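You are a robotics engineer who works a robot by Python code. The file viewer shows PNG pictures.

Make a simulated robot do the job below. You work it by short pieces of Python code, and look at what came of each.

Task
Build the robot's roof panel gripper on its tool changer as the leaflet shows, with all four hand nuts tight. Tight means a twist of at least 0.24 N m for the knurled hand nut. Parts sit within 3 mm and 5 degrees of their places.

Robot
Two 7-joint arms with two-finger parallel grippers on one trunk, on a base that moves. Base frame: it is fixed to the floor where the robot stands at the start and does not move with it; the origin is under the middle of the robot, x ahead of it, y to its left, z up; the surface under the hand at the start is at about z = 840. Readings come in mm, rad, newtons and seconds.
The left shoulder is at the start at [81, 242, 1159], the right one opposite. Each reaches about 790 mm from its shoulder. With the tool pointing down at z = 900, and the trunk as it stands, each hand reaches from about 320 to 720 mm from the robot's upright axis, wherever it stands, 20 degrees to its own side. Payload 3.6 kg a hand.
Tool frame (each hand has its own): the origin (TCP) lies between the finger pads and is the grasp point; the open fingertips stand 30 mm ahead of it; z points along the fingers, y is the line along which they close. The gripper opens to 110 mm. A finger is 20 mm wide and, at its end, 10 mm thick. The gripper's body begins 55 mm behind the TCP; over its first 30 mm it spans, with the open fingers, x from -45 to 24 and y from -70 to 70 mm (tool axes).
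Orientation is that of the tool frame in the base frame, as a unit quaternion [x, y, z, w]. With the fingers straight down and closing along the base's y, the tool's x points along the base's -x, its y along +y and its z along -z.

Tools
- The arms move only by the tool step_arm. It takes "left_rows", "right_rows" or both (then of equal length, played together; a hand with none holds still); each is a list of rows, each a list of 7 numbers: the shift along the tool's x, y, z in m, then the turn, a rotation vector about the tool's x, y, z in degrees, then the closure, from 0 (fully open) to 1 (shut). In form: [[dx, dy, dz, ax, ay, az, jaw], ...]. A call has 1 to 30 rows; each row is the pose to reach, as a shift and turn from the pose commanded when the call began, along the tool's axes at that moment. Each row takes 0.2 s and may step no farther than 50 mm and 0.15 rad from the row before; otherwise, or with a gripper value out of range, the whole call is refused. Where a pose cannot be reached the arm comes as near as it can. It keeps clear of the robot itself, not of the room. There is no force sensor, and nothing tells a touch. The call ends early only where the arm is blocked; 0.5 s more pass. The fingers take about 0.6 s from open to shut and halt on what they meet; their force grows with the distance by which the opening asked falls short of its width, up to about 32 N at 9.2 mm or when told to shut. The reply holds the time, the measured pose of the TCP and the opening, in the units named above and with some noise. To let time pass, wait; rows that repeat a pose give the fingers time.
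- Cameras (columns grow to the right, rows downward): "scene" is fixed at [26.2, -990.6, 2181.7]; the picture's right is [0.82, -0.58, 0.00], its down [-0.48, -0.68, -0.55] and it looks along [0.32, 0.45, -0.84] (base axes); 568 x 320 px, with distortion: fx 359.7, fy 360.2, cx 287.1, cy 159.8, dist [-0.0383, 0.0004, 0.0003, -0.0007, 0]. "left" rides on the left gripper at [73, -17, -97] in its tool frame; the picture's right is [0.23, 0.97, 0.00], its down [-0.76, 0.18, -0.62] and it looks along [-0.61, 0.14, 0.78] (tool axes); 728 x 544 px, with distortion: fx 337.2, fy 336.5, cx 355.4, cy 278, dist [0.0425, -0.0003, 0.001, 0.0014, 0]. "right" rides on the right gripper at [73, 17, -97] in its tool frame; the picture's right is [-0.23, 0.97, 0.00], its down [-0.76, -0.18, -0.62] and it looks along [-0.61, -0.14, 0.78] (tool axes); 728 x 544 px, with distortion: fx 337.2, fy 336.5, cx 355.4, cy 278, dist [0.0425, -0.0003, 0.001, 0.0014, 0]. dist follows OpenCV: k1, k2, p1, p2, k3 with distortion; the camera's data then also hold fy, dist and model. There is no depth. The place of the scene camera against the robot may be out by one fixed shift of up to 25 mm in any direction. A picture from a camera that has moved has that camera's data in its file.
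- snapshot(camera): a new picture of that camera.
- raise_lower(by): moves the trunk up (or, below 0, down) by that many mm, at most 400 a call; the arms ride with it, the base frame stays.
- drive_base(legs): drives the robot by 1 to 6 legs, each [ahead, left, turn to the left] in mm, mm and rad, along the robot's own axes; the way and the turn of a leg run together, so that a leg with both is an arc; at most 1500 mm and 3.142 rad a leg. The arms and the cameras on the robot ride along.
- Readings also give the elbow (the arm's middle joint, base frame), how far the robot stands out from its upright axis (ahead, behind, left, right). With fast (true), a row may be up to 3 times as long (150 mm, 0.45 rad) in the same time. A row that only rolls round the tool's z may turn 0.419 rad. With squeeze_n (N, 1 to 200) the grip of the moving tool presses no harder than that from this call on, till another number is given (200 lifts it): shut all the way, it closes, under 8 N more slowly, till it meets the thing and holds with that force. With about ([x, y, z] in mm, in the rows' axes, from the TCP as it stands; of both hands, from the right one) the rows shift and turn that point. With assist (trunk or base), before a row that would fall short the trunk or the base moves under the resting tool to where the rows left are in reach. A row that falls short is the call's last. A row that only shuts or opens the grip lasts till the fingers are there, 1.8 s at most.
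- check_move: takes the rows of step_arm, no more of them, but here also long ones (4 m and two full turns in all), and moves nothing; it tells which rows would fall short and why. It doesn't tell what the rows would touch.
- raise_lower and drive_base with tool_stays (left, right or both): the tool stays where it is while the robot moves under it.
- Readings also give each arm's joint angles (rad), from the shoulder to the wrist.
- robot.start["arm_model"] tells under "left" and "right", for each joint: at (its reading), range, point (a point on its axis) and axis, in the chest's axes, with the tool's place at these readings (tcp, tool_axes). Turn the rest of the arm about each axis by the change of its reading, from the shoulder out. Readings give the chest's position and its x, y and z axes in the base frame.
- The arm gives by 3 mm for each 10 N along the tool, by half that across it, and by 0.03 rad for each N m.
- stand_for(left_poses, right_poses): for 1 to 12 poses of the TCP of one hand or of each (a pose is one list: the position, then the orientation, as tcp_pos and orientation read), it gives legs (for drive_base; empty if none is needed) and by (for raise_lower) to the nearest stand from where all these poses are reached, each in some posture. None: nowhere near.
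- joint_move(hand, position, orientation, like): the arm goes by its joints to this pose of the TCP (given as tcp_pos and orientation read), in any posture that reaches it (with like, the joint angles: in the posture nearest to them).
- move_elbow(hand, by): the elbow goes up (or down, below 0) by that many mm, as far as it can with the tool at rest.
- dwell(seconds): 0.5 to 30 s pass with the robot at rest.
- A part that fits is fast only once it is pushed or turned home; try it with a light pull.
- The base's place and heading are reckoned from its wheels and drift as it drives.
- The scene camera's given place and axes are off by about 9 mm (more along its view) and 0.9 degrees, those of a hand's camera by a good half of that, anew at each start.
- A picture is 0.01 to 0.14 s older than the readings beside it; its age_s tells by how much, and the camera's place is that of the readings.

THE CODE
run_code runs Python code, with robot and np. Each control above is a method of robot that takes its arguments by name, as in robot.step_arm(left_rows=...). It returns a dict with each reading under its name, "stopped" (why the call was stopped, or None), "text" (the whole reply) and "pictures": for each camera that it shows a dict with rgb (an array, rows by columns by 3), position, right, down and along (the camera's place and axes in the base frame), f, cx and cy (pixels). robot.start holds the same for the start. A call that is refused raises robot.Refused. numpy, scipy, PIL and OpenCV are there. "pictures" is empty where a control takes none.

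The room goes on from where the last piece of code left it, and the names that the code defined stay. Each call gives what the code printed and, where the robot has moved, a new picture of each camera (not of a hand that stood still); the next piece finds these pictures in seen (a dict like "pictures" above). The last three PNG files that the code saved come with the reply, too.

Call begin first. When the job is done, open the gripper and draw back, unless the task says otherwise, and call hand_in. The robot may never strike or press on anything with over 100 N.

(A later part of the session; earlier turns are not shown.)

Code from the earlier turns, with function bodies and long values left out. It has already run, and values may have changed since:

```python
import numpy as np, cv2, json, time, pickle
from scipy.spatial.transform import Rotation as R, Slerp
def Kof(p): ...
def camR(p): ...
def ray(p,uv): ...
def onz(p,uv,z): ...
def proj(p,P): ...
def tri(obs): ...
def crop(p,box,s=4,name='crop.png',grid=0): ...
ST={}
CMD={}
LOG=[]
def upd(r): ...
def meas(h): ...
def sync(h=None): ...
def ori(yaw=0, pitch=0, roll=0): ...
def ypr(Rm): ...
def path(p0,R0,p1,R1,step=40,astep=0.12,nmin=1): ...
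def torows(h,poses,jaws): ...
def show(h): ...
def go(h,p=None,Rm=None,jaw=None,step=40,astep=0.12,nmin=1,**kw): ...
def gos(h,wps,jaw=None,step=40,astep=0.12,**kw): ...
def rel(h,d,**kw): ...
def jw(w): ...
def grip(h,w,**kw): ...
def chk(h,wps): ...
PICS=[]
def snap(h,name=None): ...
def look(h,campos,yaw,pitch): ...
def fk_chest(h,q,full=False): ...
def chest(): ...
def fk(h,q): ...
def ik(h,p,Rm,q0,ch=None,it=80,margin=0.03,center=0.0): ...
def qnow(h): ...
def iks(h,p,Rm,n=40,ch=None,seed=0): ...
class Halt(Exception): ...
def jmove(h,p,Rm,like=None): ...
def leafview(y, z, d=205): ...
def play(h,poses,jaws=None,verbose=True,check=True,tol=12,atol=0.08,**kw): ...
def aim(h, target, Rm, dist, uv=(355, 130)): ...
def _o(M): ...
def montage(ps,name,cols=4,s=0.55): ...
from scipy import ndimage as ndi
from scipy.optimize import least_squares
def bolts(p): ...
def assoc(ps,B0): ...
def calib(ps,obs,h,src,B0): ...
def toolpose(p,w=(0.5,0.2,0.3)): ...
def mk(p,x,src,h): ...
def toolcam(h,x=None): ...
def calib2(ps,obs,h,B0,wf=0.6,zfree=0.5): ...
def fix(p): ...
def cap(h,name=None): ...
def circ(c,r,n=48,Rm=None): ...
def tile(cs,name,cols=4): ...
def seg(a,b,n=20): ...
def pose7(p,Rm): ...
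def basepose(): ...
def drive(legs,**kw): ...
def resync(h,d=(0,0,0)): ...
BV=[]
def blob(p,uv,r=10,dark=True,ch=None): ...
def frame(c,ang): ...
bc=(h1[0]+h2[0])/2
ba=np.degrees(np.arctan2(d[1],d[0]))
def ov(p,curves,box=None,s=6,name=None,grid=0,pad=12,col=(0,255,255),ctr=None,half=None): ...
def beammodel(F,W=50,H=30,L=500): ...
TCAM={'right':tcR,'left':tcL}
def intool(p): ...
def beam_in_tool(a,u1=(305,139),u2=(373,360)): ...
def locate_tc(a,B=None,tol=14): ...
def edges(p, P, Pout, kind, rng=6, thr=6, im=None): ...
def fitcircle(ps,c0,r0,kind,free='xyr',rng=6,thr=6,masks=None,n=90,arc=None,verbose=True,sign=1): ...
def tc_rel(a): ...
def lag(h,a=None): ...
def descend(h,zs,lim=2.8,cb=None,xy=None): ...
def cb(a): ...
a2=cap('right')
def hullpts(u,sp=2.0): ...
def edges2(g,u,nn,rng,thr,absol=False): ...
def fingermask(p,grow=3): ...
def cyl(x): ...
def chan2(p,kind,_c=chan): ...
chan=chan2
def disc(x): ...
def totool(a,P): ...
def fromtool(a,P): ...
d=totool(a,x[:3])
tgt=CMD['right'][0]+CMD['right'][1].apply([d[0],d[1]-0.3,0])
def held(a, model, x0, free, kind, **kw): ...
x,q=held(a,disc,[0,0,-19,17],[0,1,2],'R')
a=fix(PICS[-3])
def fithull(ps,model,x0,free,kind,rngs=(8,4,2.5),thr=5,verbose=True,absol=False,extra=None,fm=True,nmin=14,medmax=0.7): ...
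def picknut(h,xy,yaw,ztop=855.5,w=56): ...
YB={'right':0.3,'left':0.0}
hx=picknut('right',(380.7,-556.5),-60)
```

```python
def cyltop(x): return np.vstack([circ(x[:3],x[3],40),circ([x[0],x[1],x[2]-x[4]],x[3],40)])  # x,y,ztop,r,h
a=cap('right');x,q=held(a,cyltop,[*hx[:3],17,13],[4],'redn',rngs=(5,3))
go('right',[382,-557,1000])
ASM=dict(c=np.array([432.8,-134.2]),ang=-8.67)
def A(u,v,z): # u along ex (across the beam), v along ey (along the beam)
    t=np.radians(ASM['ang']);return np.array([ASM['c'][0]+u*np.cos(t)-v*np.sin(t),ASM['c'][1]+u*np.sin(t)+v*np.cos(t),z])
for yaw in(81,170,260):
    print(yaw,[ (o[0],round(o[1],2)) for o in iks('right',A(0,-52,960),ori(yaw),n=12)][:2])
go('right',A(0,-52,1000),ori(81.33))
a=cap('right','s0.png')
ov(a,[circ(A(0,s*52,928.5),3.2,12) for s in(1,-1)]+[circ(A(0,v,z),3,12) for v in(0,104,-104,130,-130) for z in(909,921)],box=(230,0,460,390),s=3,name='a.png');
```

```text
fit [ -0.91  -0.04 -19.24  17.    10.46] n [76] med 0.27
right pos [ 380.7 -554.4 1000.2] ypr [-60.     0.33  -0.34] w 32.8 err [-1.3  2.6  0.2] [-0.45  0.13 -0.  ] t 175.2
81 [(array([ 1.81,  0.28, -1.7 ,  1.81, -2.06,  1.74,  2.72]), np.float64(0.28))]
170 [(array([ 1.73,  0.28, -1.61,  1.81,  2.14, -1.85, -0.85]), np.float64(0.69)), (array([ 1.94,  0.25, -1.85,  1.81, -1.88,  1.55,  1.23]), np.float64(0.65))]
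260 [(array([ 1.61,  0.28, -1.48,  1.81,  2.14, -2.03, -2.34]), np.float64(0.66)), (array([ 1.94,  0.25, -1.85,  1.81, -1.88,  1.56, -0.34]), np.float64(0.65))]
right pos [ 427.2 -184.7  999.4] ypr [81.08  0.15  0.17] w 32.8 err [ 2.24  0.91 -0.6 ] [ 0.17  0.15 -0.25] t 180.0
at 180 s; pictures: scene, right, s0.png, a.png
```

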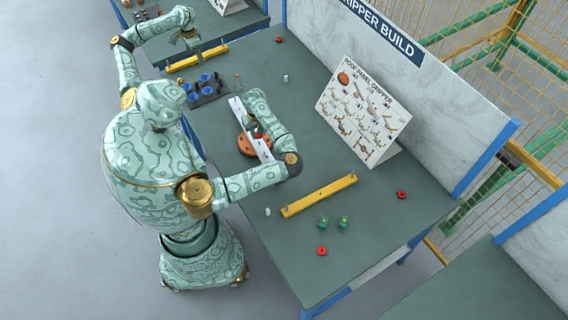

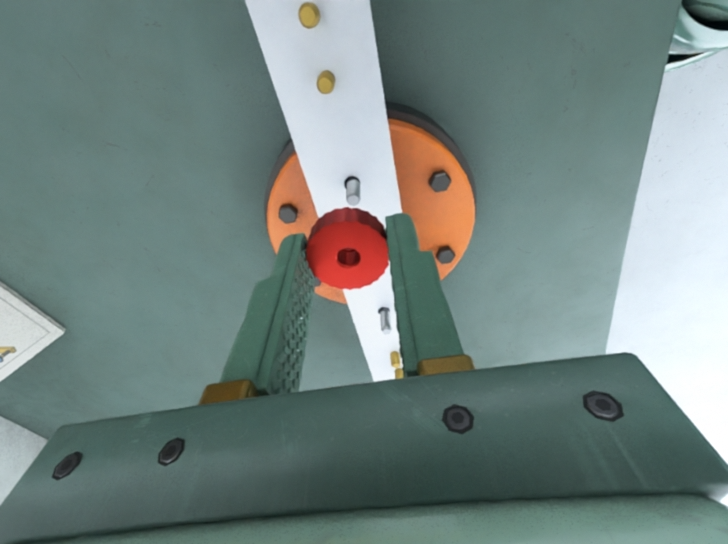

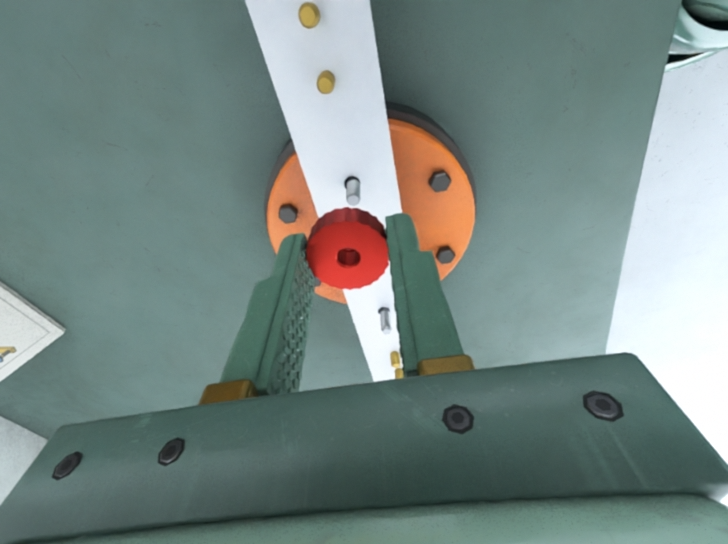

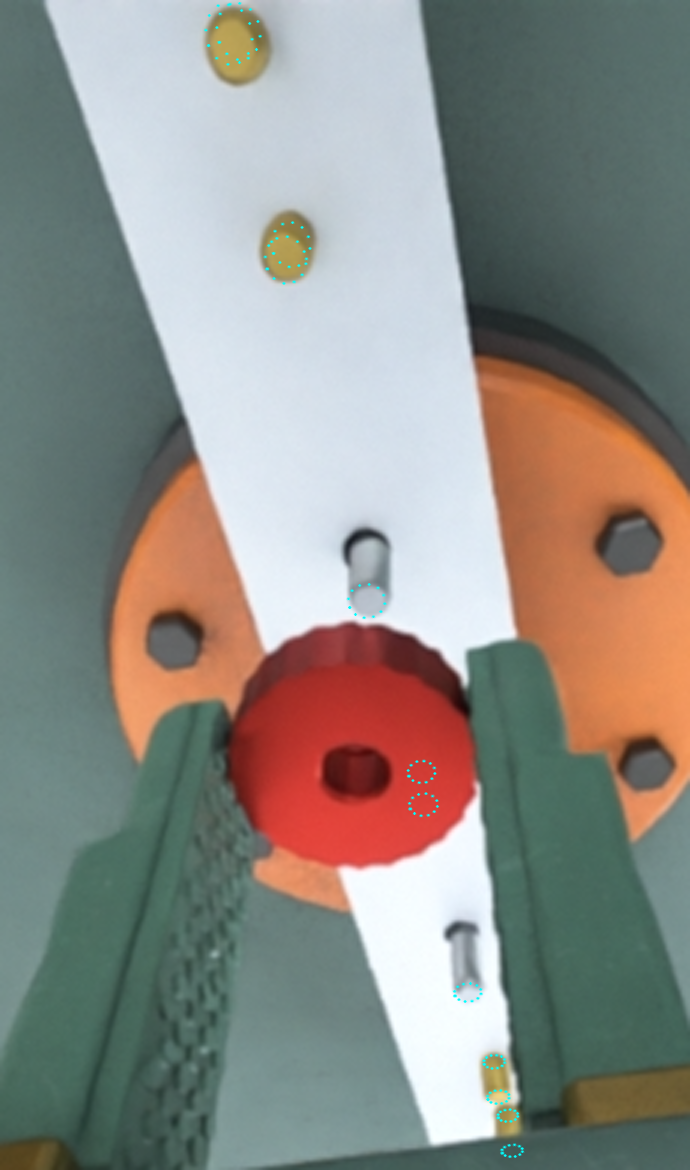

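```python
def sideview(h,target,az,dist=270,zc=975,pitch=42):
    c=np.array(target,float)-dist*np.array([np.cos(np.radians(az)),np.sin(np.radians(az)),0]);c[2]=zc
    return look(h,c,az,pitch)
for az in(-60,-90,-115,-130,-145):
    p,Rm=sideview('left',A(0,-52,930),az);print(az,p,chk('left',[(p,Rm)]),[(o[0],round(o[1],2),o[2]) for o in iks('left',p,Rm,n=15)][:2])
```

```text
-60 [350.11 -56.32 953.07] left hand would fall short: row 1 (row 1: joint 4 at its end (1 is at the shoulder); short by 141.0 mm and 0.559 rad; the last pose is in reach with the trunk moved by 50.0 mm; with assist the robot looks for a place from which the rows are in reach) []
-90 [424.78 -36.21 953.07] every row is in reach [(array([ 1.16,  0.98, -1.13,  2.06, -1.78,  1.26,  1.89]), np.float64(0.45), array([ 243.92,  315.7 , 1072.96])), (array([ 1.  ,  0.92, -0.91,  2.06,  2.04, -1.41, -0.49]), np.float64(0.45), array([ 237.97,  305.67, 1041.98]))]
-115 [487.93 -50.13 953.07] every row is in reach [(array([ 1.49,  0.71, -1.44,  1.53, -1.5 ,  1.54,  1.14]), np.float64(0.99), array([ 321.98,  252.6 , 1110.42])), (array([ 1.23,  0.64, -1.03,  1.53,  2.43, -1.83, -0.88]), np.float64(0.43), array([ 312.66,  236.99, 1052.36]))]
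-130 [520.85 -71.05 953.07] every row is in reach [(array([ 1.61,  0.46, -1.59,  1.15, -1.47,  1.8 ,  0.69]), np.float64(0.86), array([ 363.04,  184.5 , 1130.29])), (array([ 1.38,  0.42, -1.15,  1.15, -1.94,  2.08,  0.65]), np.float64(0.78), array([ 354.81,  174.68, 1076.78]))]
-145 [547.23 -99.77 953.07] every row is in reach [(array([ 1.66,  0.11, -1.75,  0.6 , -1.57,  2.18,  0.1 ]), np.float64(0.52), array([ 385.58,   78.41, 1138.93])), (array([ 1.47,  0.09, -1.09,  0.6 ,  2.71, -2.51, -1.19]), np.float64(0.15), array([ 379.59,   72.47, 1099.82]))]
at 180 s; pictures: scene
```

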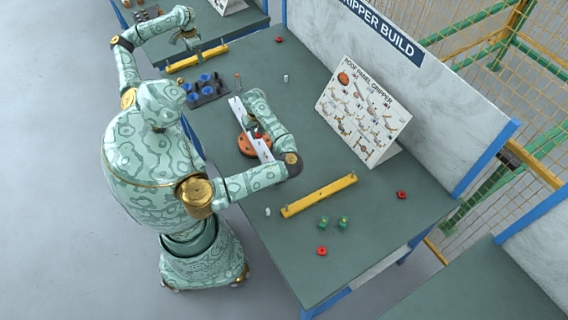

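```python
pL,RL=sideview('left',A(0,-52,930),-130,dist=310,zc=985,pitch=42);print(pL)
gos('left',[([560,30,1080],ori(-120,20)),(pL+[0,0,60],RL),(pL,RL)])
b=cap('left');ov(b,[circ(A(0,s*52,928.5),3.2,12) for s in(1,-1)],ctr=A(0,-52,945),half=70,s=6,name='a.png');
```

```text
[546.56 -40.4  963.07]
left pos [546.5 -40.1 962.9] ypr [-147.26   40.85   11.38] w 109.9 err [-0.06  0.3  -0.17] [0.07 0.29 0.13] t 185.7
at 186 s; pictures: scene, left, a.png
```

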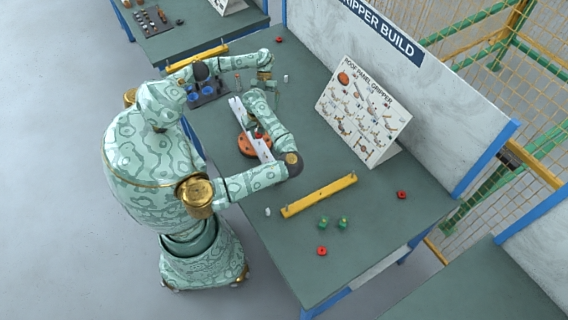

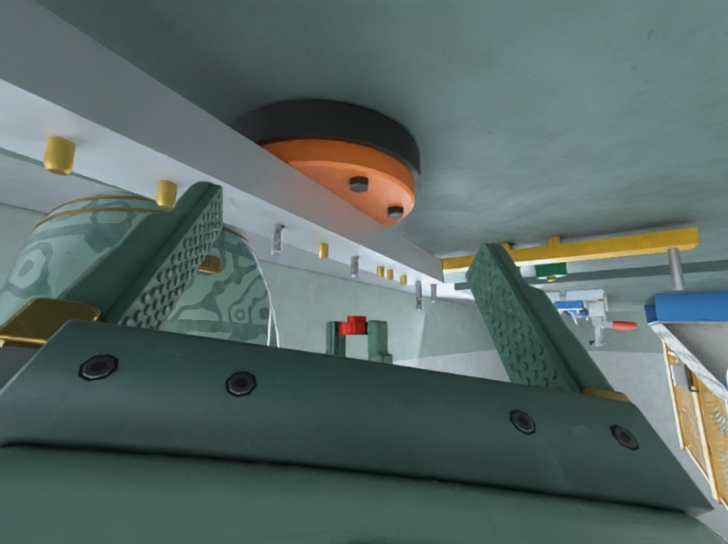

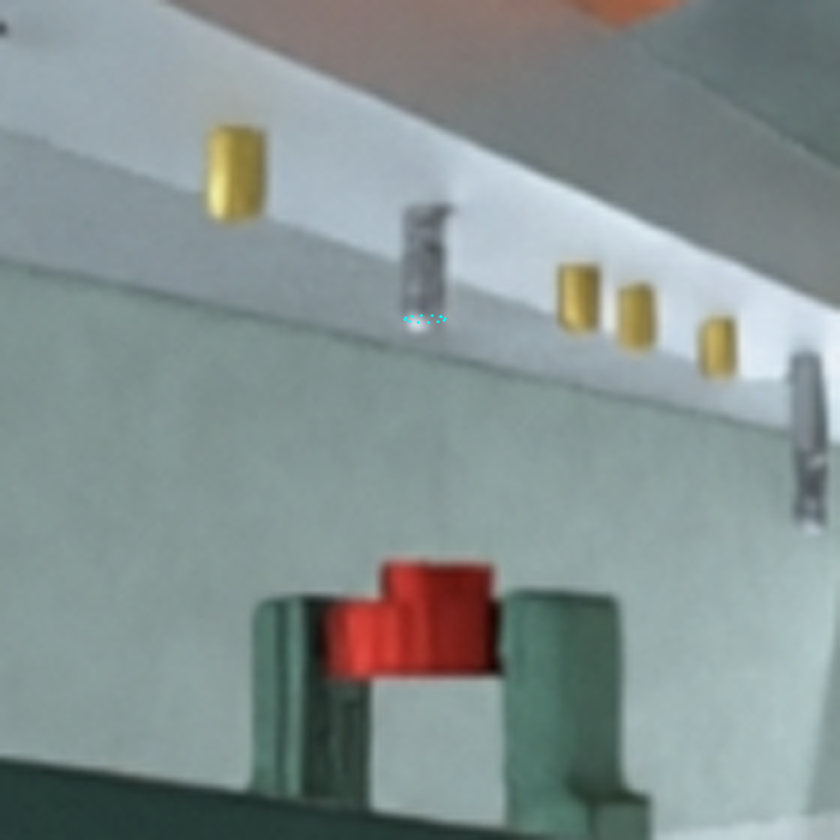

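```python
Fb=frame(bc,ba);Rzb=R.from_euler('z',ba,degrees=True)
def pinm(x): return np.vstack([circ(x[:3],x[3],20),circ([x[0],x[1],x[2]+x[4]-1],x[3],20),circ([x[0],x[1],x[2]+x[4]],x[3]-1,20)])
for v in(0,104,129,169):
    c=Fb([v,0,0]);x=fithull(BV,pinm,[*c,3.8,12],[0,1,3,4],'yellow',rngs=(5,3,2.5),verbose=False);print(v,Rzb.inv().apply(x[:3]-bc),x[3:])
aa=[a,a2,b]
for v in(0,104,129,-104,-129,-169):
    c=A(0,v,908.8)
    try:
        x=fithull(aa if v!=0 else [a2,b],pinm,[*c,3.8,12],[0,1,3,4],'yellow',rngs=(5,3,2.5),verbose=False);print(v,R.from_euler('z',8.67,degrees=True).apply(x[:3]-A(0,0,908.8)),x[3:])
    except Halt: pass
```

```text
0 [ 0.1  -0.09  0.  ] [ 3.55 11.52]
104 [104.43  -0.14   0.  ] [ 3.45 11.63]
129 [128.51  -0.12   0.  ] [ 3.4  11.87]
169 [168.87  -0.17   0.  ] [ 3.42 11.81]
0 [-0.3  -1.74  0.  ] [ 3.36 13.17]
104 [  0.07 104.59   0.  ] [ 3.51 11.27]
129 [ -0.05 127.37   0.  ] [ 3.19 12.82]
-104 [  -0.36 -104.8     0.  ] [ 3.57 12.58]
-129 [  -0.42 -128.64    0.  ] [ 3.67 12.81]
-169 [  -5.46 -181.83    0.  ] [ 3.28 11.12]
at 186 s; pictures: none, as the robot has not moved
```

```python
ZB=908.8
def AF(x): # x: cx,cy,dz,ang
    Rz=R.from_euler('z',x[3],degrees=True).as_matrix();o=np.array([x[0],x[1],x[2]])
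    return lambda P: np.array(P,float)@Rz.T+o
def hexm(c): return np.vstack([circ([c[0],c[1],879],6.6,24),circ([c[0],c[1],884.5],6.6,24)])
BL=[(sx*52,sy*30) for sx in(1,-1) for sy in(1,-1)]
PINV=[0,104.4,-104.4,128.4,-128.4,169,-169]
LM={('pin',v):(pinm([0,v,ZB,3.5,12]),'yellow') for v in PINV}
def heldmask(p,P,grow=4):
    m=np.zeros((544,728),np.uint8)
    if P is not None:
        cv2.fillConvexPoly(m,cv2.convexHull(proj(TCAM[p['cam']],np.array(P)*[-1,1,-1]).astype(np.float32)).astype(np.int32),1)
    return cv2.dilate(m,np.ones((2*grow+1,2*grow+1),np.uint8))>0
def locate(ps,heldP=None,free=(0,1),rngs=(7,3.5,2.5),name=None,usebolts=True,maxd=330,lm=None,update=False,verbose=True):
    if isinstance(ps,dict): ps=[ps]
    lm=LM if lm is None else lm
    x=np.array([*ASM['c'],0,ASM['ang']]);free=list(free)
    MS=[fingermask(p)|heldmask(p,heldP) for p in ps];G=[{} for p in ps]
    BO=[]
    if usebolts:
        for p,m in zip(ps,MS):
            try: uv=bolts(p)
            except Exception: continue
            for bl in BL:
                u=proj(p,AF(x)([*bl,881.8]))
                if len(uv) and np.linalg.norm(uv-u,axis=1).min()<14:
                    k=np.linalg.norm(uv-u,axis=1).argmin()
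                    if not m[max(int(uv[k][1])-9,0):int(uv[k][1])+10,max(int(uv[k][0])-9,0):int(uv[k][0])+10].any(): BO.append((p,bl,uv[k]))
    for rg in rngs:
        E=[]
        for p,m,g in zip(ps,MS,G):
            for key,(P,kind) in lm.items():
                W=AF(x)(P);cc=(W.mean(0)-p['position'])@camR(p)
                if cc[2]<40 or np.linalg.norm(cc)>maxd or abs(cc[0])>1.05*cc[2] or abs(cc[1])>0.85*cc[2]: continue
                if kind not in g: g[kind]=chan(p,kind)
                q,nn=hullpts(proj(p,W));e,ok=edges2(g[kind],q,nn,rg,7)
                ok&=~m[np.clip(q[:,1],0,543).astype(int),np.clip(q[:,0],0,727).astype(int)]
                if ok.mean()>0.55: E.append((p,key,P,e[ok],nn[ok]))
        if not E and not BO: print('!!! no landmarks');raise Halt()
        def res(y):
            z=x.copy();z[free]=y;F=AF(z)
            return np.concatenate([(nn@proj(p,F(P)).T).max(1)-(nn*e).sum(1) for p,k,P,e,nn in E]+[np.tile(proj(p,F([*bl,881.8]))-uv,10) for p,bl,uv in BO])
        s=least_squares(res,x[free],loss='soft_l1',f_scale=0.5);x[free]=s.x
    if verbose: print('locate',x,'d',x[:2]-ASM['c'],[k for _,k,*_ in E],'bolts',len(BO),'med',np.median(np.abs(s.fun)).round(2))
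    if name: ov(ps[0],[AF(x)(P)[::2] for P,_ in lm.values()],box=(100,0,620,400),s=2.5,name=name)
    if update: ASM['c']=x[:2].copy();ASM['ang']=x[3]
    return AF(x)
nutP=lambda hx: cyltop([*hx[:3],17,12])
F=locate(a,nutP(hx));print(totool(a,F([0,-52,929])))
F=locate(a,nutP(hx),free=(0,1,2,3));print(totool(a,F([0,-52,929])))
go('right',A(0,-52,985),ori(261.33),astep=0.14)
a=cap('right');F=locate(a,nutP(hx));print(totool(a,F([0,-52,929])));F=locate(a,nutP(hx),free=(0,1,2,3));print(totool(a,F([0,-52,929])));print(qnow('right'))
```

```text
locate [ 432.52 -134.47    0.     -8.67] d [-0.28 -0.27] [('pin', -104.4), ('pin', -128.4)] bolts 1 med 0.38
[ 0.95  1.32 70.92]
locate [ 432.28 -134.39   -0.3    -8.52] d [-0.52 -0.19] [('pin', -104.4), ('pin', -128.4)] bolts 1 med 0.32
[ 0.9   1.43 71.23]
right pos [ 424.1 -186.9  985.4] ypr [-98.92   0.1   -0.24] w 32.8 err [-0.86 -1.29  0.4 ] [-0.06  0.25 -0.25] t 191.9
locate [ 433.19 -134.04    0.     -8.67] d [0.39 0.16] [('pin', 0), ('pin', -128.4), ('pin', -169)] bolts 1 med 0.54
[ 0.92  1.88 56.05]
locate [ 433.11 -133.94    0.3    -8.56] d [0.31 0.26] [('pin', 0), ('pin', -128.4), ('pin', -169)] bolts 1 med 0.38
[ 1.01  1.89 55.74]
[ 1.45  0.23 -1.22  1.81  2.31 -2.45 -2.1 ]
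at 192 s; pictures: scene, right
```

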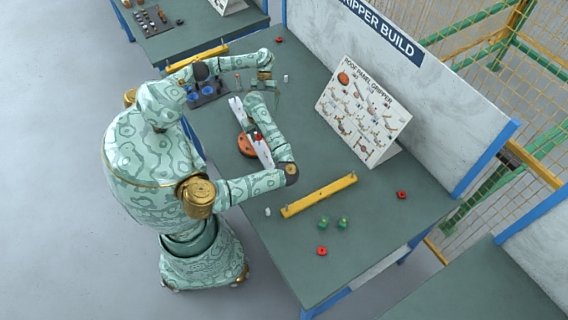

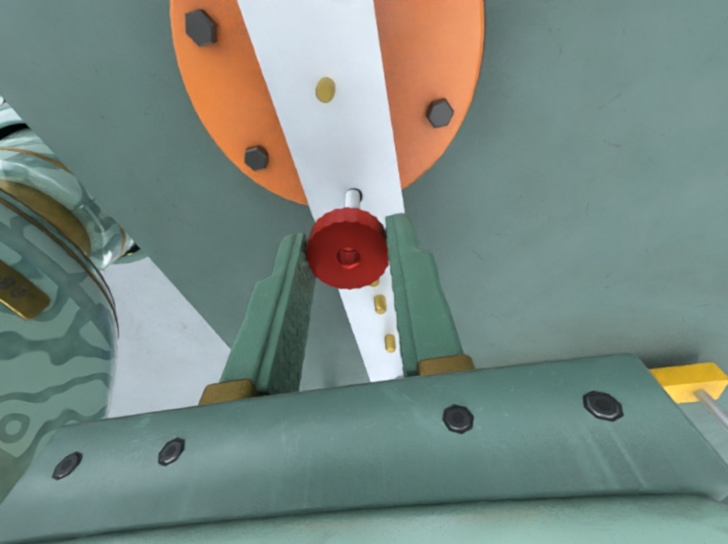

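```python
def align(h,tgtA,hx,heldP,z=None,n=2,tol=0.35,**kw):
    # bring the held point hx (up-frame xy) over the assembly point tgtA
    for i in range(n+1):
        a=cap(h);F=locate(a,heldP,verbose=(i==0),**kw);d=totool(a,F(tgtA));e=np.array([d[0]+hx[0],d[1]-hx[1],0]);print('  target in tool',d,'offset',e[:2])
        if i==n or (np.linalg.norm(e)<tol and (z is None or abs(CMD[h][0][2]-z)<.01)): break
        p=CMD[h][0]+CMD[h][1].apply(e)*[1,1,0]
        if z is not None:p[2]=z
        go(h,p,step=10,verbose=False)
    return a,e
a,e=align('right',[0,-52,929],hx,nutP(hx),z=969)
def side(ctr,half=36,s=8,curves=()):
    b=cap('left');return ov(b,list(curves),ctr=ctr,half=half,s=s)[::-1,::-1]
cs=[side(A(0,-52,930))]
descend('right',[965,963],lim=3.5);cs.append(side(A(0,-52,930)))
tile(cs,'a.png',2)
```

```text
locate [ 433.18 -134.04    0.     -8.67] d [0.38 0.16] [('pin', 0), ('pin', -128.4), ('pin', -169)] bolts 1 med 0.52
  target in tool [ 0.92  1.87 56.05] offset [0.01 1.91]
  target in tool [ 1.12  0.14 39.53] offset [0.21 0.18]
z 965.0 lag [ 1.68  1.17 -2.41] [-0.31  0.34 -0.04] w 32.8 
z 963.0 lag [ 1.3   1.76 -1.66] [-0.3   0.35 -0.05] w 32.8
at 194 s; pictures: scene, right, a.png
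```

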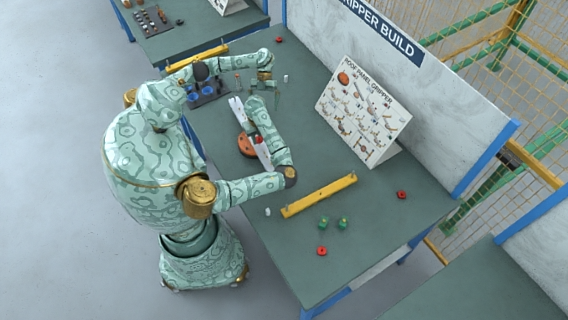

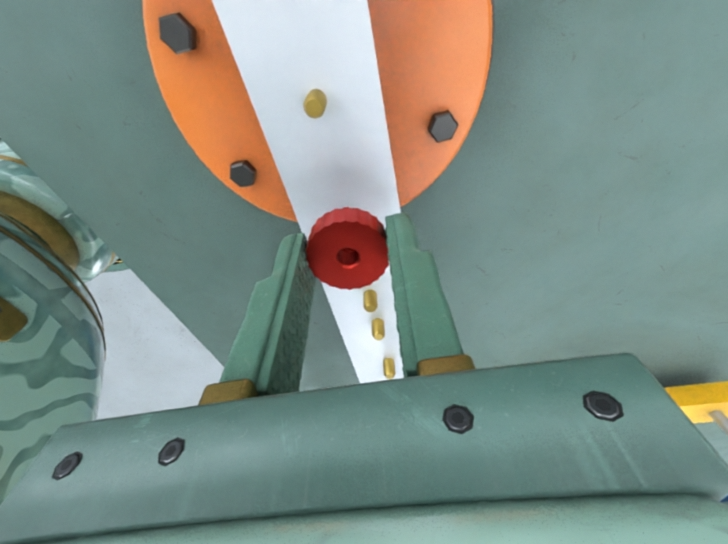

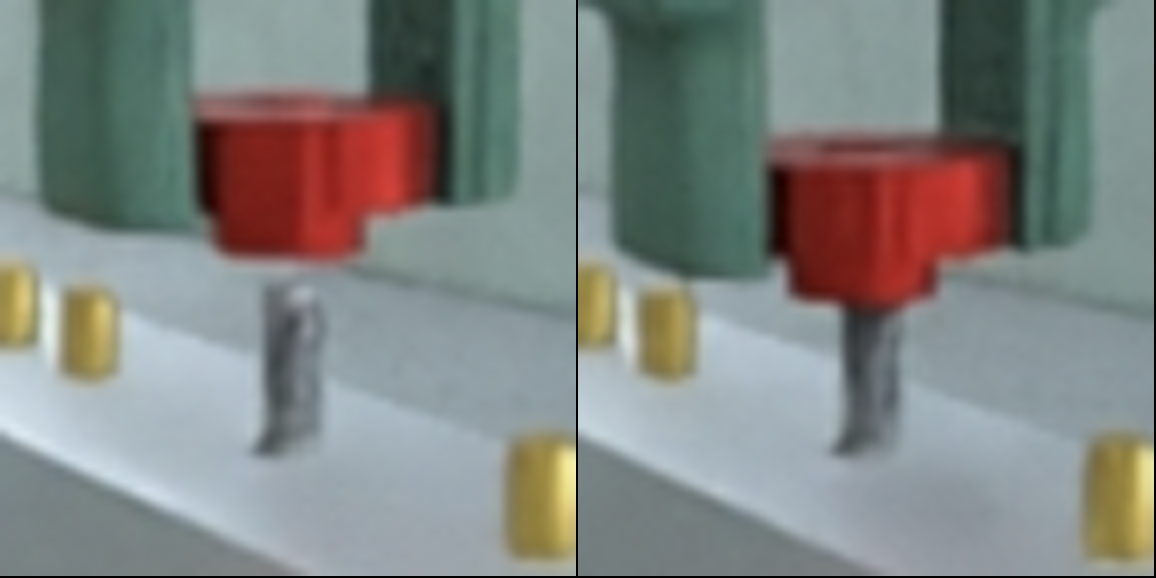

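```python
def depth(a,tgtA,heldP):
    F=locate(a,heldP,free=(0,1,2,3),verbose=False);return totool(a,F(tgtA))
cbn=lambda a:(depth(a,[0,-52,929],nutP(hx)),held(a,disc,hx,[0,1,2],'R',verbose=False)[0][:3])
cs=[]
descend('right',[961,959,957,955],lim=1.2,cb=cbn);cs.append(side(A(0,-52,930)))
tile(cs,'a.png',2)
```

```text
z 961.0 lag [ 0.87  1.74 -0.41] [-0.3   0.36 -0.05] w 32.8 (array([ 0.97, -0.09, 34.  ]), array([ -3.  ,  -0.47, -18.96]))
z 959.0 lag [-0.06  2.19 -1.97] [-0.35  0.45 -0.05] w 32.8 (array([ 1.15,  0.24, 30.  ]), array([ -3.3 ,  -0.22, -18.62]))
z 957.0 lag [ 0.82  1.27 -0.68] [-0.36  0.44 -0.05] w 32.8 (array([ 1.01,  0.27, 28.45]), array([ -2.41,  -0.26, -19.81]))
z 955.0 lag [ 0.22  1.07 -1.61] [-0.42  0.48 -0.05] w 32.8 (array([ 0.92,  0.33, 26.63]), array([ -3.67,   0.32, -18.39]))
at 196 s; pictures: scene, right, a.png
```

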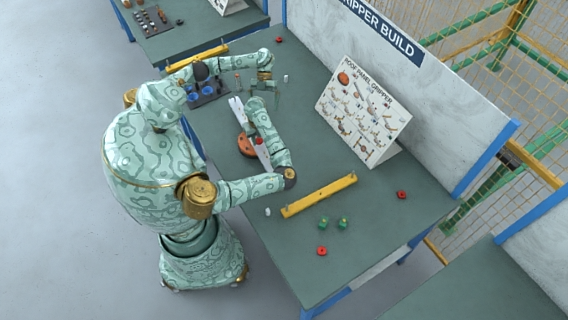

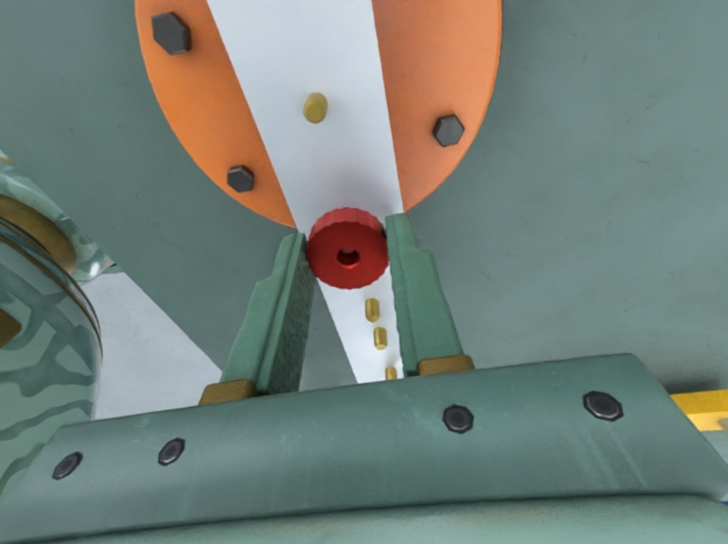

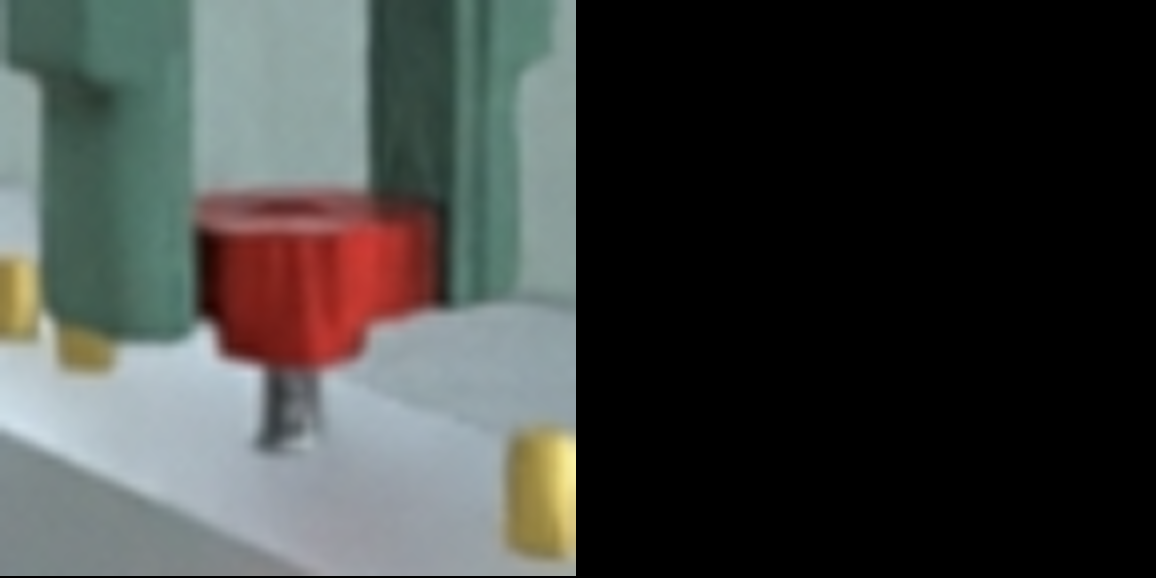

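```python
def nutheld(a,hx): return held(a,cyltop,[*hx[:3],17,10.8],[0,1,2],'redn',verbose=False,rngs=(5,2.5))[0][:3]
def nutside(z0):
    b=cap('left');m=lambda x:np.vstack([circ([x[0],x[1],x[2]+16],17,40),circ([x[0],x[1],x[2]+5],17,40),circ(x[:3],8.5,20)])
    return fithull([b],m,[*A(0,-52,z0)],[2],'redn',verbose=False,fm=False,medmax=3,extra=lambda p,q,nn:(np.abs(nn[:,1])>0.8)&(np.abs(q[:,0]-q[:,0].mean())<8),nmin=5)[2]
cbn=lambda a:(depth(a,[0,-52,929],nutP(hx)),nutheld(a,hx),nutside(CMD['right'][0][2]-35).round(2))
cs=[]
descend('right',[955,953.5,952,950.5,949,947.5],lim=1.0,cb=cbn);cs.append(side(A(0,-52,930)))
tile(cs,'a.png',1)
```

```text
z 955.0 lag [ 0.22  1.07 -1.69] [-0.42  0.48 -0.05] w 32.8 (array([ 0.93,  0.34, 26.52]), array([  0.19,  -0.43, -21.57]), np.float64(921.76))
z 953.5 lag [ 0.34  2.09 -1.75] [-0.36  0.42 -0.06] w 32.8 (array([ 1.07,  0.27, 24.33]), array([  0.09,  -0.39, -21.47]), np.float64(919.66))
z 952.0 lag [ 0.18  2.04 -1.9 ] [-0.3   0.35 -0.06] w 32.8 (array([ 1.22,  0.2 , 22.94]), array([  0.03,  -0.38, -21.4 ]), np.float64(918.11))
z 950.5 lag [ 0.32  1.23 -0.4 ] [-0.31  0.48 -0.11] w 32.8 (array([ 1.04,  0.44, 21.73]), array([  0.17,  -0.36, -21.33]), np.float64(916.91))
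z 949.0 lag [ 0.31  1.67 -2.26] [-0.3   0.5  -0.04] w 32.8 (array([ 1.25,  0.79, 20.16]), array([  0.27,  -0.32, -21.45]), np.float64(914.75))
z 947.5 lag [ 0.23  1.73 -1.01] [-0.31  0.49 -0.1 ] w 32.8 (array([ 1.24,  0.81, 20.16]), array([  0.27,  -0.32, -21.44]), np.float64(914.76))
at 198 s; pictures: scene, right, a.png
```

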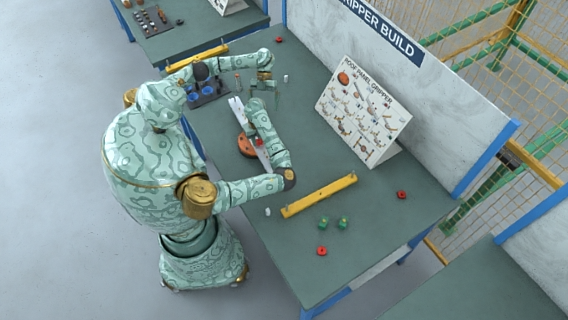

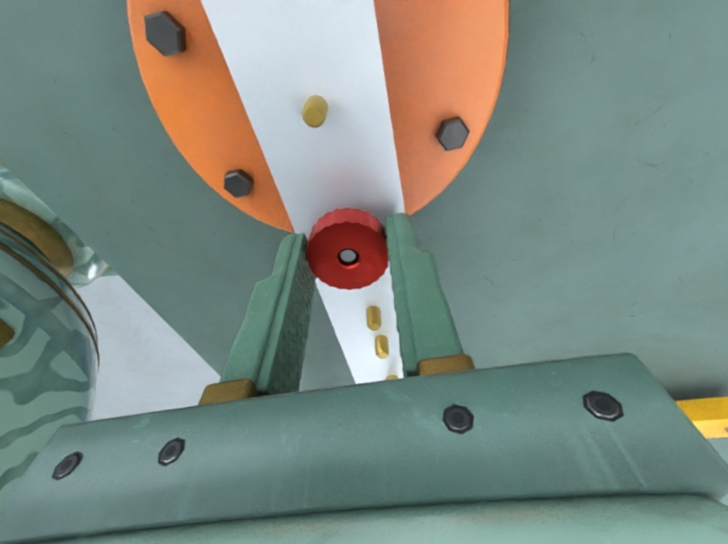

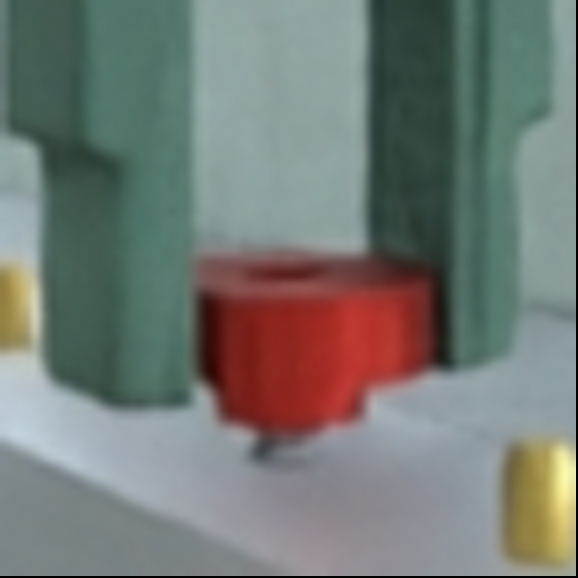

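```python
def spin(h,deg,dz=0.0,off=(0,0),astep=0.14,**kw):
    # clockwise from above by deg, about the tool point off=(x,y)
    p0,R0=CMD[h];o=np.array([off[0],off[1],0.]);c=p0+R0.apply(o);n=int(np.ceil(abs(np.radians(deg))/astep));P=[]
    for i in range(1,n+1):
        Rm=R0*R.from_euler('z',deg*i/n,degrees=True);P.append((c-Rm.apply(o)+[0,0,dz*i/n],Rm))
    return play(h,P,**kw)
cs=[]
for k in range(3):
    spin('right',90,-0.4,(0.9,0));a=cap('right');print('   ',lag('right',a),cbn(a),qnow('right')[6]);cs.append(side(A(0,-52,925),half=30,s=7))
tile(cs,'a.png',3)
```

```text
right pos [ 424.8 -184.6  947.5] ypr [171.62   0.23   0.02] w 32.8 err [-1.3   0.25  0.4 ] [0.02 0.23 0.29] t 201.3
    (array([ 0.29, -1.32, -1.26]), array([0.14, 0.42, 0.4 ])) (array([ 1.82,  0.71, 20.16]), array([ -0.49,  -0.04, -19.4 ]), np.float64(914.47)) -0.792
right pos [ 426.  -186.1  949. ] ypr [81.56  0.15  0.17] w 32.8 err [-1.12 -2.    2.3 ] [0.17 0.15 0.23] t 204.1
    (array([-2.91, -2.91,  0.17]), array([ 0.4 , -0.03,  0.34])) (array([ 1.92, -0.18, 19.38]), array([  0.22,  -0.37, -20.89]), np.float64(914.35)) 0.632
right pos [ 426.9 -184.7  948.1] ypr [-8.72 -0.46 -0.03] w 32.8 err [-0.98  0.43  1.8 ] [ 0.03  0.46 -0.05] t 207.0
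    (array([-2.77,  2.13, -0.27]), array([-0.12,  0.11,  0.12])) (array([ 1.34,  0.05, 19.05]), array([ -0.42,  -0.07, -19.65]), np.float64(914.01)) 2.053
at 207 s; pictures: scene, right, a.png
```

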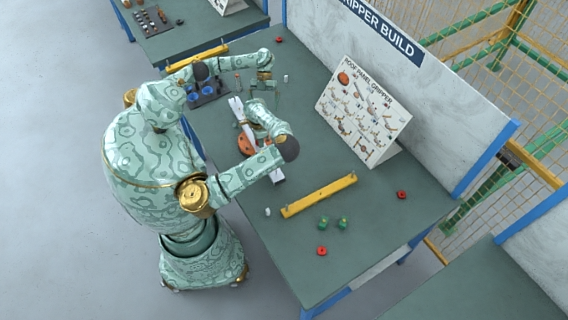

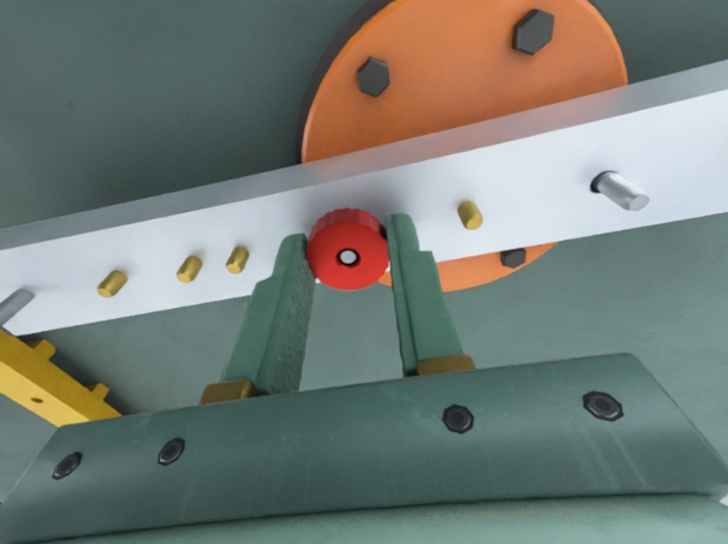

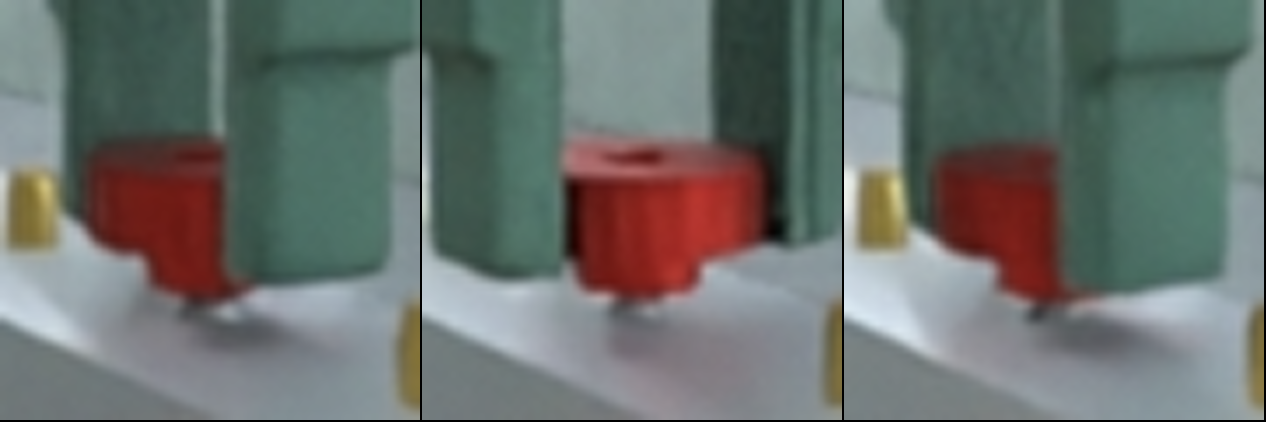

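```python
def yawof(h): 
    return ypr(CMD[h][1])[0]
def state(h,tgtA,heldP,obs=None):
    a=cap(h);x=None
    F=locate(a,heldP,free=(0,1,2,3),verbose=False);d=totool(a,F(tgtA))
    # true tool yaw against the assembly, versus commanded
    exw=F([1,0,0])-F([0,0,0]);ang_seen=np.degrees(np.arctan2(exw[1],exw[0]))
    dy=np.degrees((a['tool'][1]*CMD[h][1].inv()).as_rotvec())[2]-(ang_seen-ASM['ang'])
    e,er=lag(h,a)
    print('  yaw %.0f z %.1f'%(yawof(h),CMD[h][0][2]),'stud',d,'yawlag img %.2f read %.2f'%(dy,er[2]),'lag',e,'w',ST[h+'_gripper_width'],obs() if obs else '')
    return d,dy,er[2]
def regrip(h,back,c,z,w=46):
    grip(h,w,verbose=False)
    go(h,[c[0],c[1],z],verbose=False)
    spin(h,-back,astep=0.35,verbose=False)
    grip(h,0,verbose=False)
cS=A(0,-52,0)+[0,0,0]
obsn=lambda:nutside(CMD['right'][0][2]-34.5).round(2)
for stroke in range(2):
    regrip('right',270,cS,948.0-0.95*stroke)
    state('right',[0,-52,929],nutP(hx),obsn)
    for k in range(3):
        spin('right',90,-0.31,verbose=False);d,dy,dr=state('right',[0,-52,929],nutP(hx),obsn)
tile([side(A(0,-52,925),half=30,s=7)],'a.png',1)
```

```text
yaw -99 z 948.0 stud [ 1.01  0.85 18.64] yawlag img 0.00 read 0.20 lag [ 1.22  1.7  -1.69] w 32.8 914.54
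  yaw 171 z 947.7 stud [ 1.63  0.72 18.89] yawlag img -0.07 read 0.03 lag [ 1.38 -2.07 -1.91] w 32.8 914.03
  yaw 81 z 947.4 stud [ 1.86 -0.22 17.9 ] yawlag img 0.23 read 0.24 lag [-1.67 -1.53 -1.78] w 32.8 914.24
  yaw -9 z 947.1 stud [ 1.03  0.07 17.78] yawlag img -0.25 read 0.02 lag [-1.13  1.29 -2.  ] w 32.8 914.08
  yaw -99 z 947.0 stud [ 0.4   0.91 17.76] yawlag img 0.11 read 0.23 lag [ 1.25  1.9  -1.28] w 32.7 913.95
  yaw 171 z 946.7 stud [ 0.97  0.68 18.2 ] yawlag img 0.26 read 0.21 lag [ 1.25 -1.33 -1.24] w 32.7 913.7
  yaw 81 z 946.4 stud [ 1.27 -0.26 17.19] yawlag img 0.15 read 0.22 lag [-1.44 -1.16 -1.95] w 32.7 913.37
  yaw -9 z 946.1 stud [ 0.37 -0.02 17.02] yawlag img -0.36 read 0.01 lag [-1.5   1.93 -1.94] w 32.7 912.64
at 235 s; pictures: scene, a.png
```

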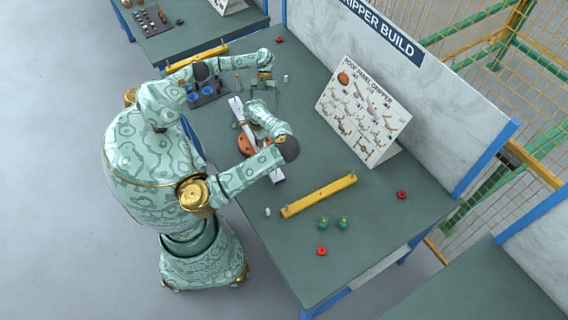

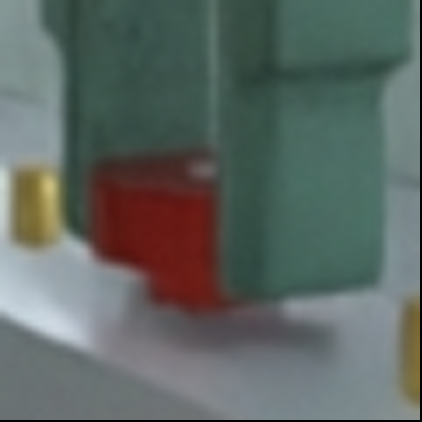

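```python
def lag(h,a=None):
    a=PICS[a['id']] if a is not None else snap(h); P,Rt=toolpose(a,(0,.5,.5)); return P-CMD[h][0],np.degrees((Rt*CMD[h][1].inv()).as_rotvec())
done=False
for stroke in range(3):
    regrip('right',270,cS,CMD['right'][0][2])
    for k in range(6):
        spin('right',45,-0.155,verbose=False);d,dy,dr=state('right',[0,-52,929],nutP(hx),obsn)
        if (dy+dr)/2>0.6: done=True;break
    if done:break
tile([side(A(0,-52,925),half=30,s=7)],'a.png',1)
```

```text
yaw -144 z 946.0 stud [ 1.19  1.12 16.65] yawlag img 0.08 read -0.20 lag [-1.08  0.38  0.34] w 32.8 912.51
  yaw 171 z 945.8 stud [ 1.54  0.67 16.88] yawlag img -0.15 read -0.22 lag [-1.41  1.28  0.54] w 32.8 912.6
!!! FIT FAILED [np.float64(424.96135228192776), np.float64(-185.60579346680643), np.float64(911.1550000000002)] [4]
Traceback (most recent call last):
  File "code54", line 11, in state
    print('  yaw %.0f z %.1f'%(yawof(h),CMD[h][0][2]),'stud',d,'yawlag img %.2f read %.2f'%(dy,er[2]),'lag',e,'w',ST[h+'_gripper_width'],obs() if obs else '')
                                                                                                                                         ~~~^^
  File "code54", line 19, in <lambda>
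    obsn=lambda:nutside(CMD['right'][0][2]-34.5).round(2)
                ~~~~~~~^^^^^^^^^^^^^^^^^^^^^^^^^
  File "code52", line 5, in nutside
    return fithull([b],m,[*A(0,-52,z0)],[2],'redn',verbose=False,fm=False,medmax=3,extra=lambda p,q,nn:(np.abs(nn[:,1])>0.8)&(np.abs(q[:,0]-q[:,0].mean())<8),nmin=5)[2]
           ~~~~~~~^^^^^^^^^^^^^^^^^^^^^^^^^^^^^^^^^^^^^^^^^^^^^^^^^^^^^^^^^^^^^^^^^^^^^^^^^^^^^^^^^^^^^^^^^^^^^^^^^^^^^^^^^^^^^^^^^^^^^^^^^^^^^^^^^^^^^^^^^^^^^^^^^^^
  File "code44", line 13, in fithull
    if sum(len(e) for e,_ in E)<nmin: print('!!! FIT FAILED',x0,[len(e) for e,_ in E]);raise Halt()
                                                                                       ^^^^^^^^^^^^
Halt
at 245 s; pictures: scene, right
```

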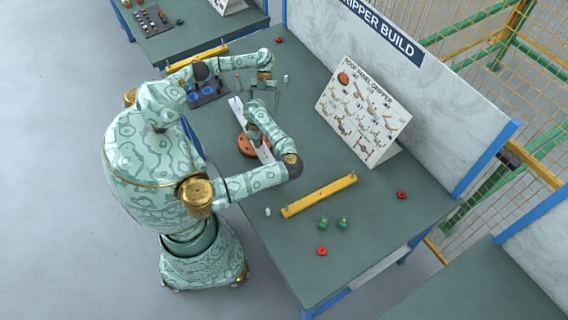

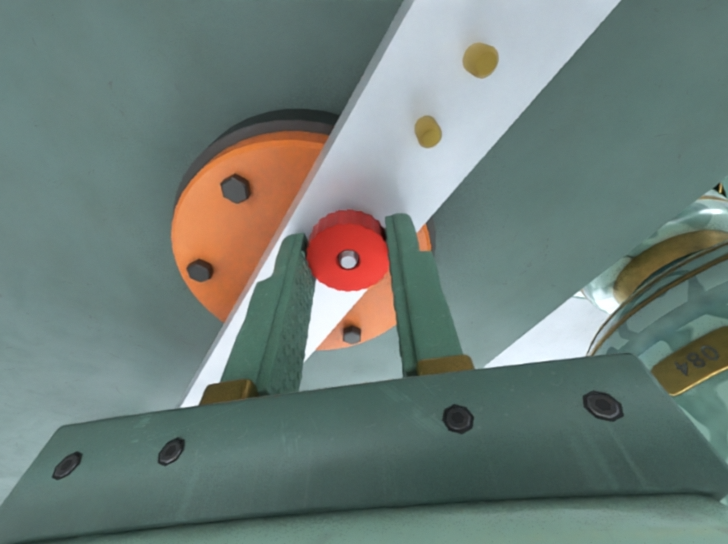

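```python
def obsn():
    try: return nutside(CMD['right'][0][2]-33.5).round(2)
    except Halt: return None
def screw(h,tgtA,heldP,c,left_deg,maxstrokes=3,seg=45,obs=None,thr=0.6,back=270):
    for stroke in range(maxstrokes+1):
        while left_deg>1:
            spin(h,seg,-1.25*seg/360,verbose=False);left_deg-=seg;d,dy,dr=state(h,tgtA,heldP,obs)
            if (dy+dr)/2>thr: print('lagging; left',left_deg);return left_deg
        if stroke<maxstrokes: regrip(h,back,c,CMD[h][0][2]);left_deg=back
    return None
rem=screw('right',[0,-52,929],nutP(hx),cS,135,2,obs=obsn)
tile([side(A(0,-52,925),half=30,s=7)],'a.png',1)
```

```text
yaw 81 z 945.5 stud [ 1.78 -0.3  15.88] yawlag img 0.18 read -0.04 lag [ 0.15  1.21 -0.  ] w 32.8 912.29
  yaw 36 z 945.3 stud [ 1.25 -0.09 15.99] yawlag img 0.08 read 0.16 lag [0.46 0.83 0.44] w 32.8 912.01
  yaw -9 z 945.2 stud [ 0.92  0.17 15.77] yawlag img -0.16 read -0.11 lag [ 0.18  0.16 -0.05] w 32.8 911.83
  yaw -144 z 945.0 stud [ 1.35  1.1  15.59] yawlag img 0.19 read -0.19 lag [-1.02 -0.03 -0.05] w 32.8 911.62
  yaw 171 z 944.9 stud [ 1.69  0.71 15.86] yawlag img 0.20 read 0.15 lag [-1.47  0.68 -0.46] w 32.8 911.08
!!! FIT FAILED [np.float64(424.96135228192776), np.float64(-185.60579346680643), np.float64(911.2175000000002)] [4]
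  yaw 126 z 944.7 stud [ 1.75  0.47 15.94] yawlag img -0.59 read -0.19 lag [0.05 0.96 0.08] w 32.8 None
  yaw 81 z 944.6 stud [ 1.88 -0.27 14.95] yawlag img 0.25 read 0.17 lag [ 0.96  2.24 -0.29] w 32.2 911.0
  yaw 36 z 944.4 stud [ 1.45 -0.06 14.83] yawlag img -0.01 read 0.09 lag [ 2.05  1.34 -0.5 ] w 32.2 910.34
  yaw -9 z 944.2 stud [ 1.06  0.13 14.71] yawlag img -0.13 read -0.01 lag [0.81 0.98 0.17] w 32.2 910.97
  yaw -144 z 944.1 stud [ 0.46  1.11 14.18] yawlag img 0.05 read -0.24 lag [-0.83  1.4  -1.07] w 32.2 910.53
  yaw 171 z 943.9 stud [ 0.84  0.71 14.48] yawlag img 0.21 read -0.02 lag [-0.12  1.2  -0.33] w 32.2 910.6
  yaw 126 z 943.8 stud [ 0.89  0.47 14.71] yawlag img 0.34 read 0.62 lag [-0.33  0.53 -0.55] w 32.2 906.24
  yaw 81 z 943.6 stud [ 0.79 -0.26 13.48] yawlag img 0.42 read 0.28 lag [ 0.32  0.43 -0.36] w 33.0 910.54
  yaw 36 z 943.5 stud [ 0.52 -0.06 13.48] yawlag img 0.15 read 0.07 lag [ 0.6  -0.2  -0.15] w 32.9 909.89
  yaw -9 z 943.3 stud [-1.03 -0.04 13.39] yawlag img 0.47 read 0.38 lag [-1.78  0.2  -0.71] w 32.9 910.29
at 279 s; pictures: scene, right, a.png
```

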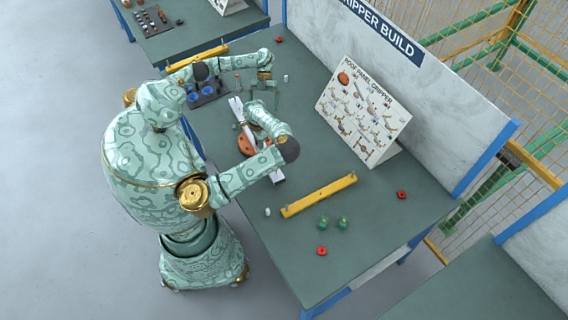

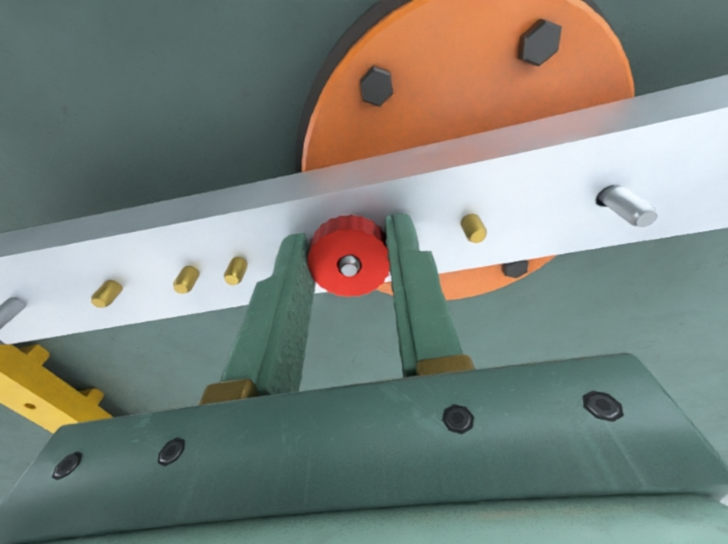

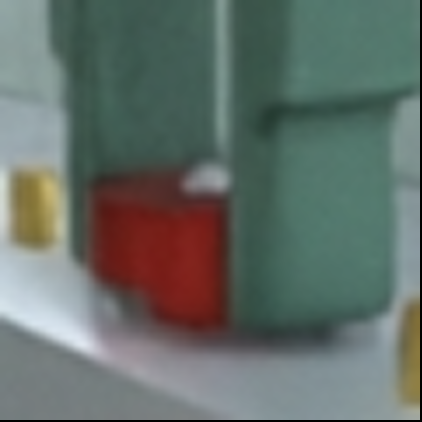

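```python
def relyaw(a,heldP):
    # tool yaw relative to the assembly, from the picture alone
    F=locate(a,heldP,free=(0,1,2,3),verbose=False);e=a['tool'][1].inv().apply(F([1,0,0])-F([0,0,0]));return np.degrees(np.arctan2(e[1],-e[0])),totool(a,F([0,-52,929]))
def knurl(a,hx):
    x,q=held(a,disc,[hx[0],hx[1],hx[2],17],[0,1,2],'R',verbose=False,medmax=2)
    th=np.radians(np.arange(-50,50.1,1));P=lambda r,z:np.c_[x[0]-r*np.cos(th),x[1]+r*np.sin(th),0*th+z]
    g=chan(q,'R');prof=np.mean([ndi.map_coordinates(g,proj(q,P(16.6,x[2]-dz))[:,::-1].T,order=1) for dz in(3,4,5,6,7,8)],0)
    prof-=ndi.gaussian_filter1d(prof,8)
    out=[(n,np.abs((prof*np.exp(-1j*n*th)).sum()),np.angle((prof*np.exp(-1j*n*th)).sum())/n) for n in range(14,41)]
    return out,x
a=cap('right');y1=relyaw(a,nutP(hx));q1=qnow('right')
grip('right',46);a2=cap('right');y2=relyaw(a2,nutP(hx));print(y1,y2,y1[0]-y2[0],q1-qnow('right'))
print([(n,round(v),round(np.degrees(ph),1)) for n,v,ph in knurl(a2,[1,0,-18])[0]])
tile([crop(p,(290,195,410,315),6,None) for p in(a,a2)],'a.png',2)
```

```text
right pos [ 424.7 -185.4  943.2] ypr [-8.83 -0.    0.  ] w 46.4 err [-0.26  0.21 -0.11] [ 0.    0.   -0.16] t 279.5
(np.float64(-0.4659706887578835), array([-1.02, -0.03, 13.38])) (np.float64(0.1628122511324422), array([ 0.09,  0.53, 13.55])) -0.6287829398903257 [-0. -0.  0.  0. -0. -0. -0.]
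[(14, 35, np.float64(-7.7)), (15, 70, np.float64(-5.5)), (16, 117, np.float64(-3.9)), (17, 161, np.float64(-2.8)), (18, 187, np.float64(-2.0)), (19, 185, np.float64(-1.3)), (20, 157, np.float64(-0.8)), (21, 110, np.float64(-0.3)), (22, 58, np.float64(-0.3)), (23, 28, np.float64(-2.9)), (24, 61, np.float64(-4.6)), (25, 94, np.float64(-4.6)), (26, 106, np.float64(-4.4)), (27, 96, np.float64(-4.3)), (28, 70, np.float64(-4.4)), (29, 40, np.float64(-4.8)), (30, 17, np.float64(-5.8)), (31, 9, np.float64(3.6)), (32, 10, np.float64(1.3)), (33, 11, np.float64(-0.4)), (34, 13, np.float64(-1.8)), (35, 16, np.float64(-2.9)), (36, 19, np.float64(-3.5)), (37, 17, np.float64(-3.7)), (38, 11, np.float64(-3.5)), (39, 6, np.float64(-2.0)), (40, 9, np.float64(-0.7))]
at 280 s; pictures: scene, right, a.png
```

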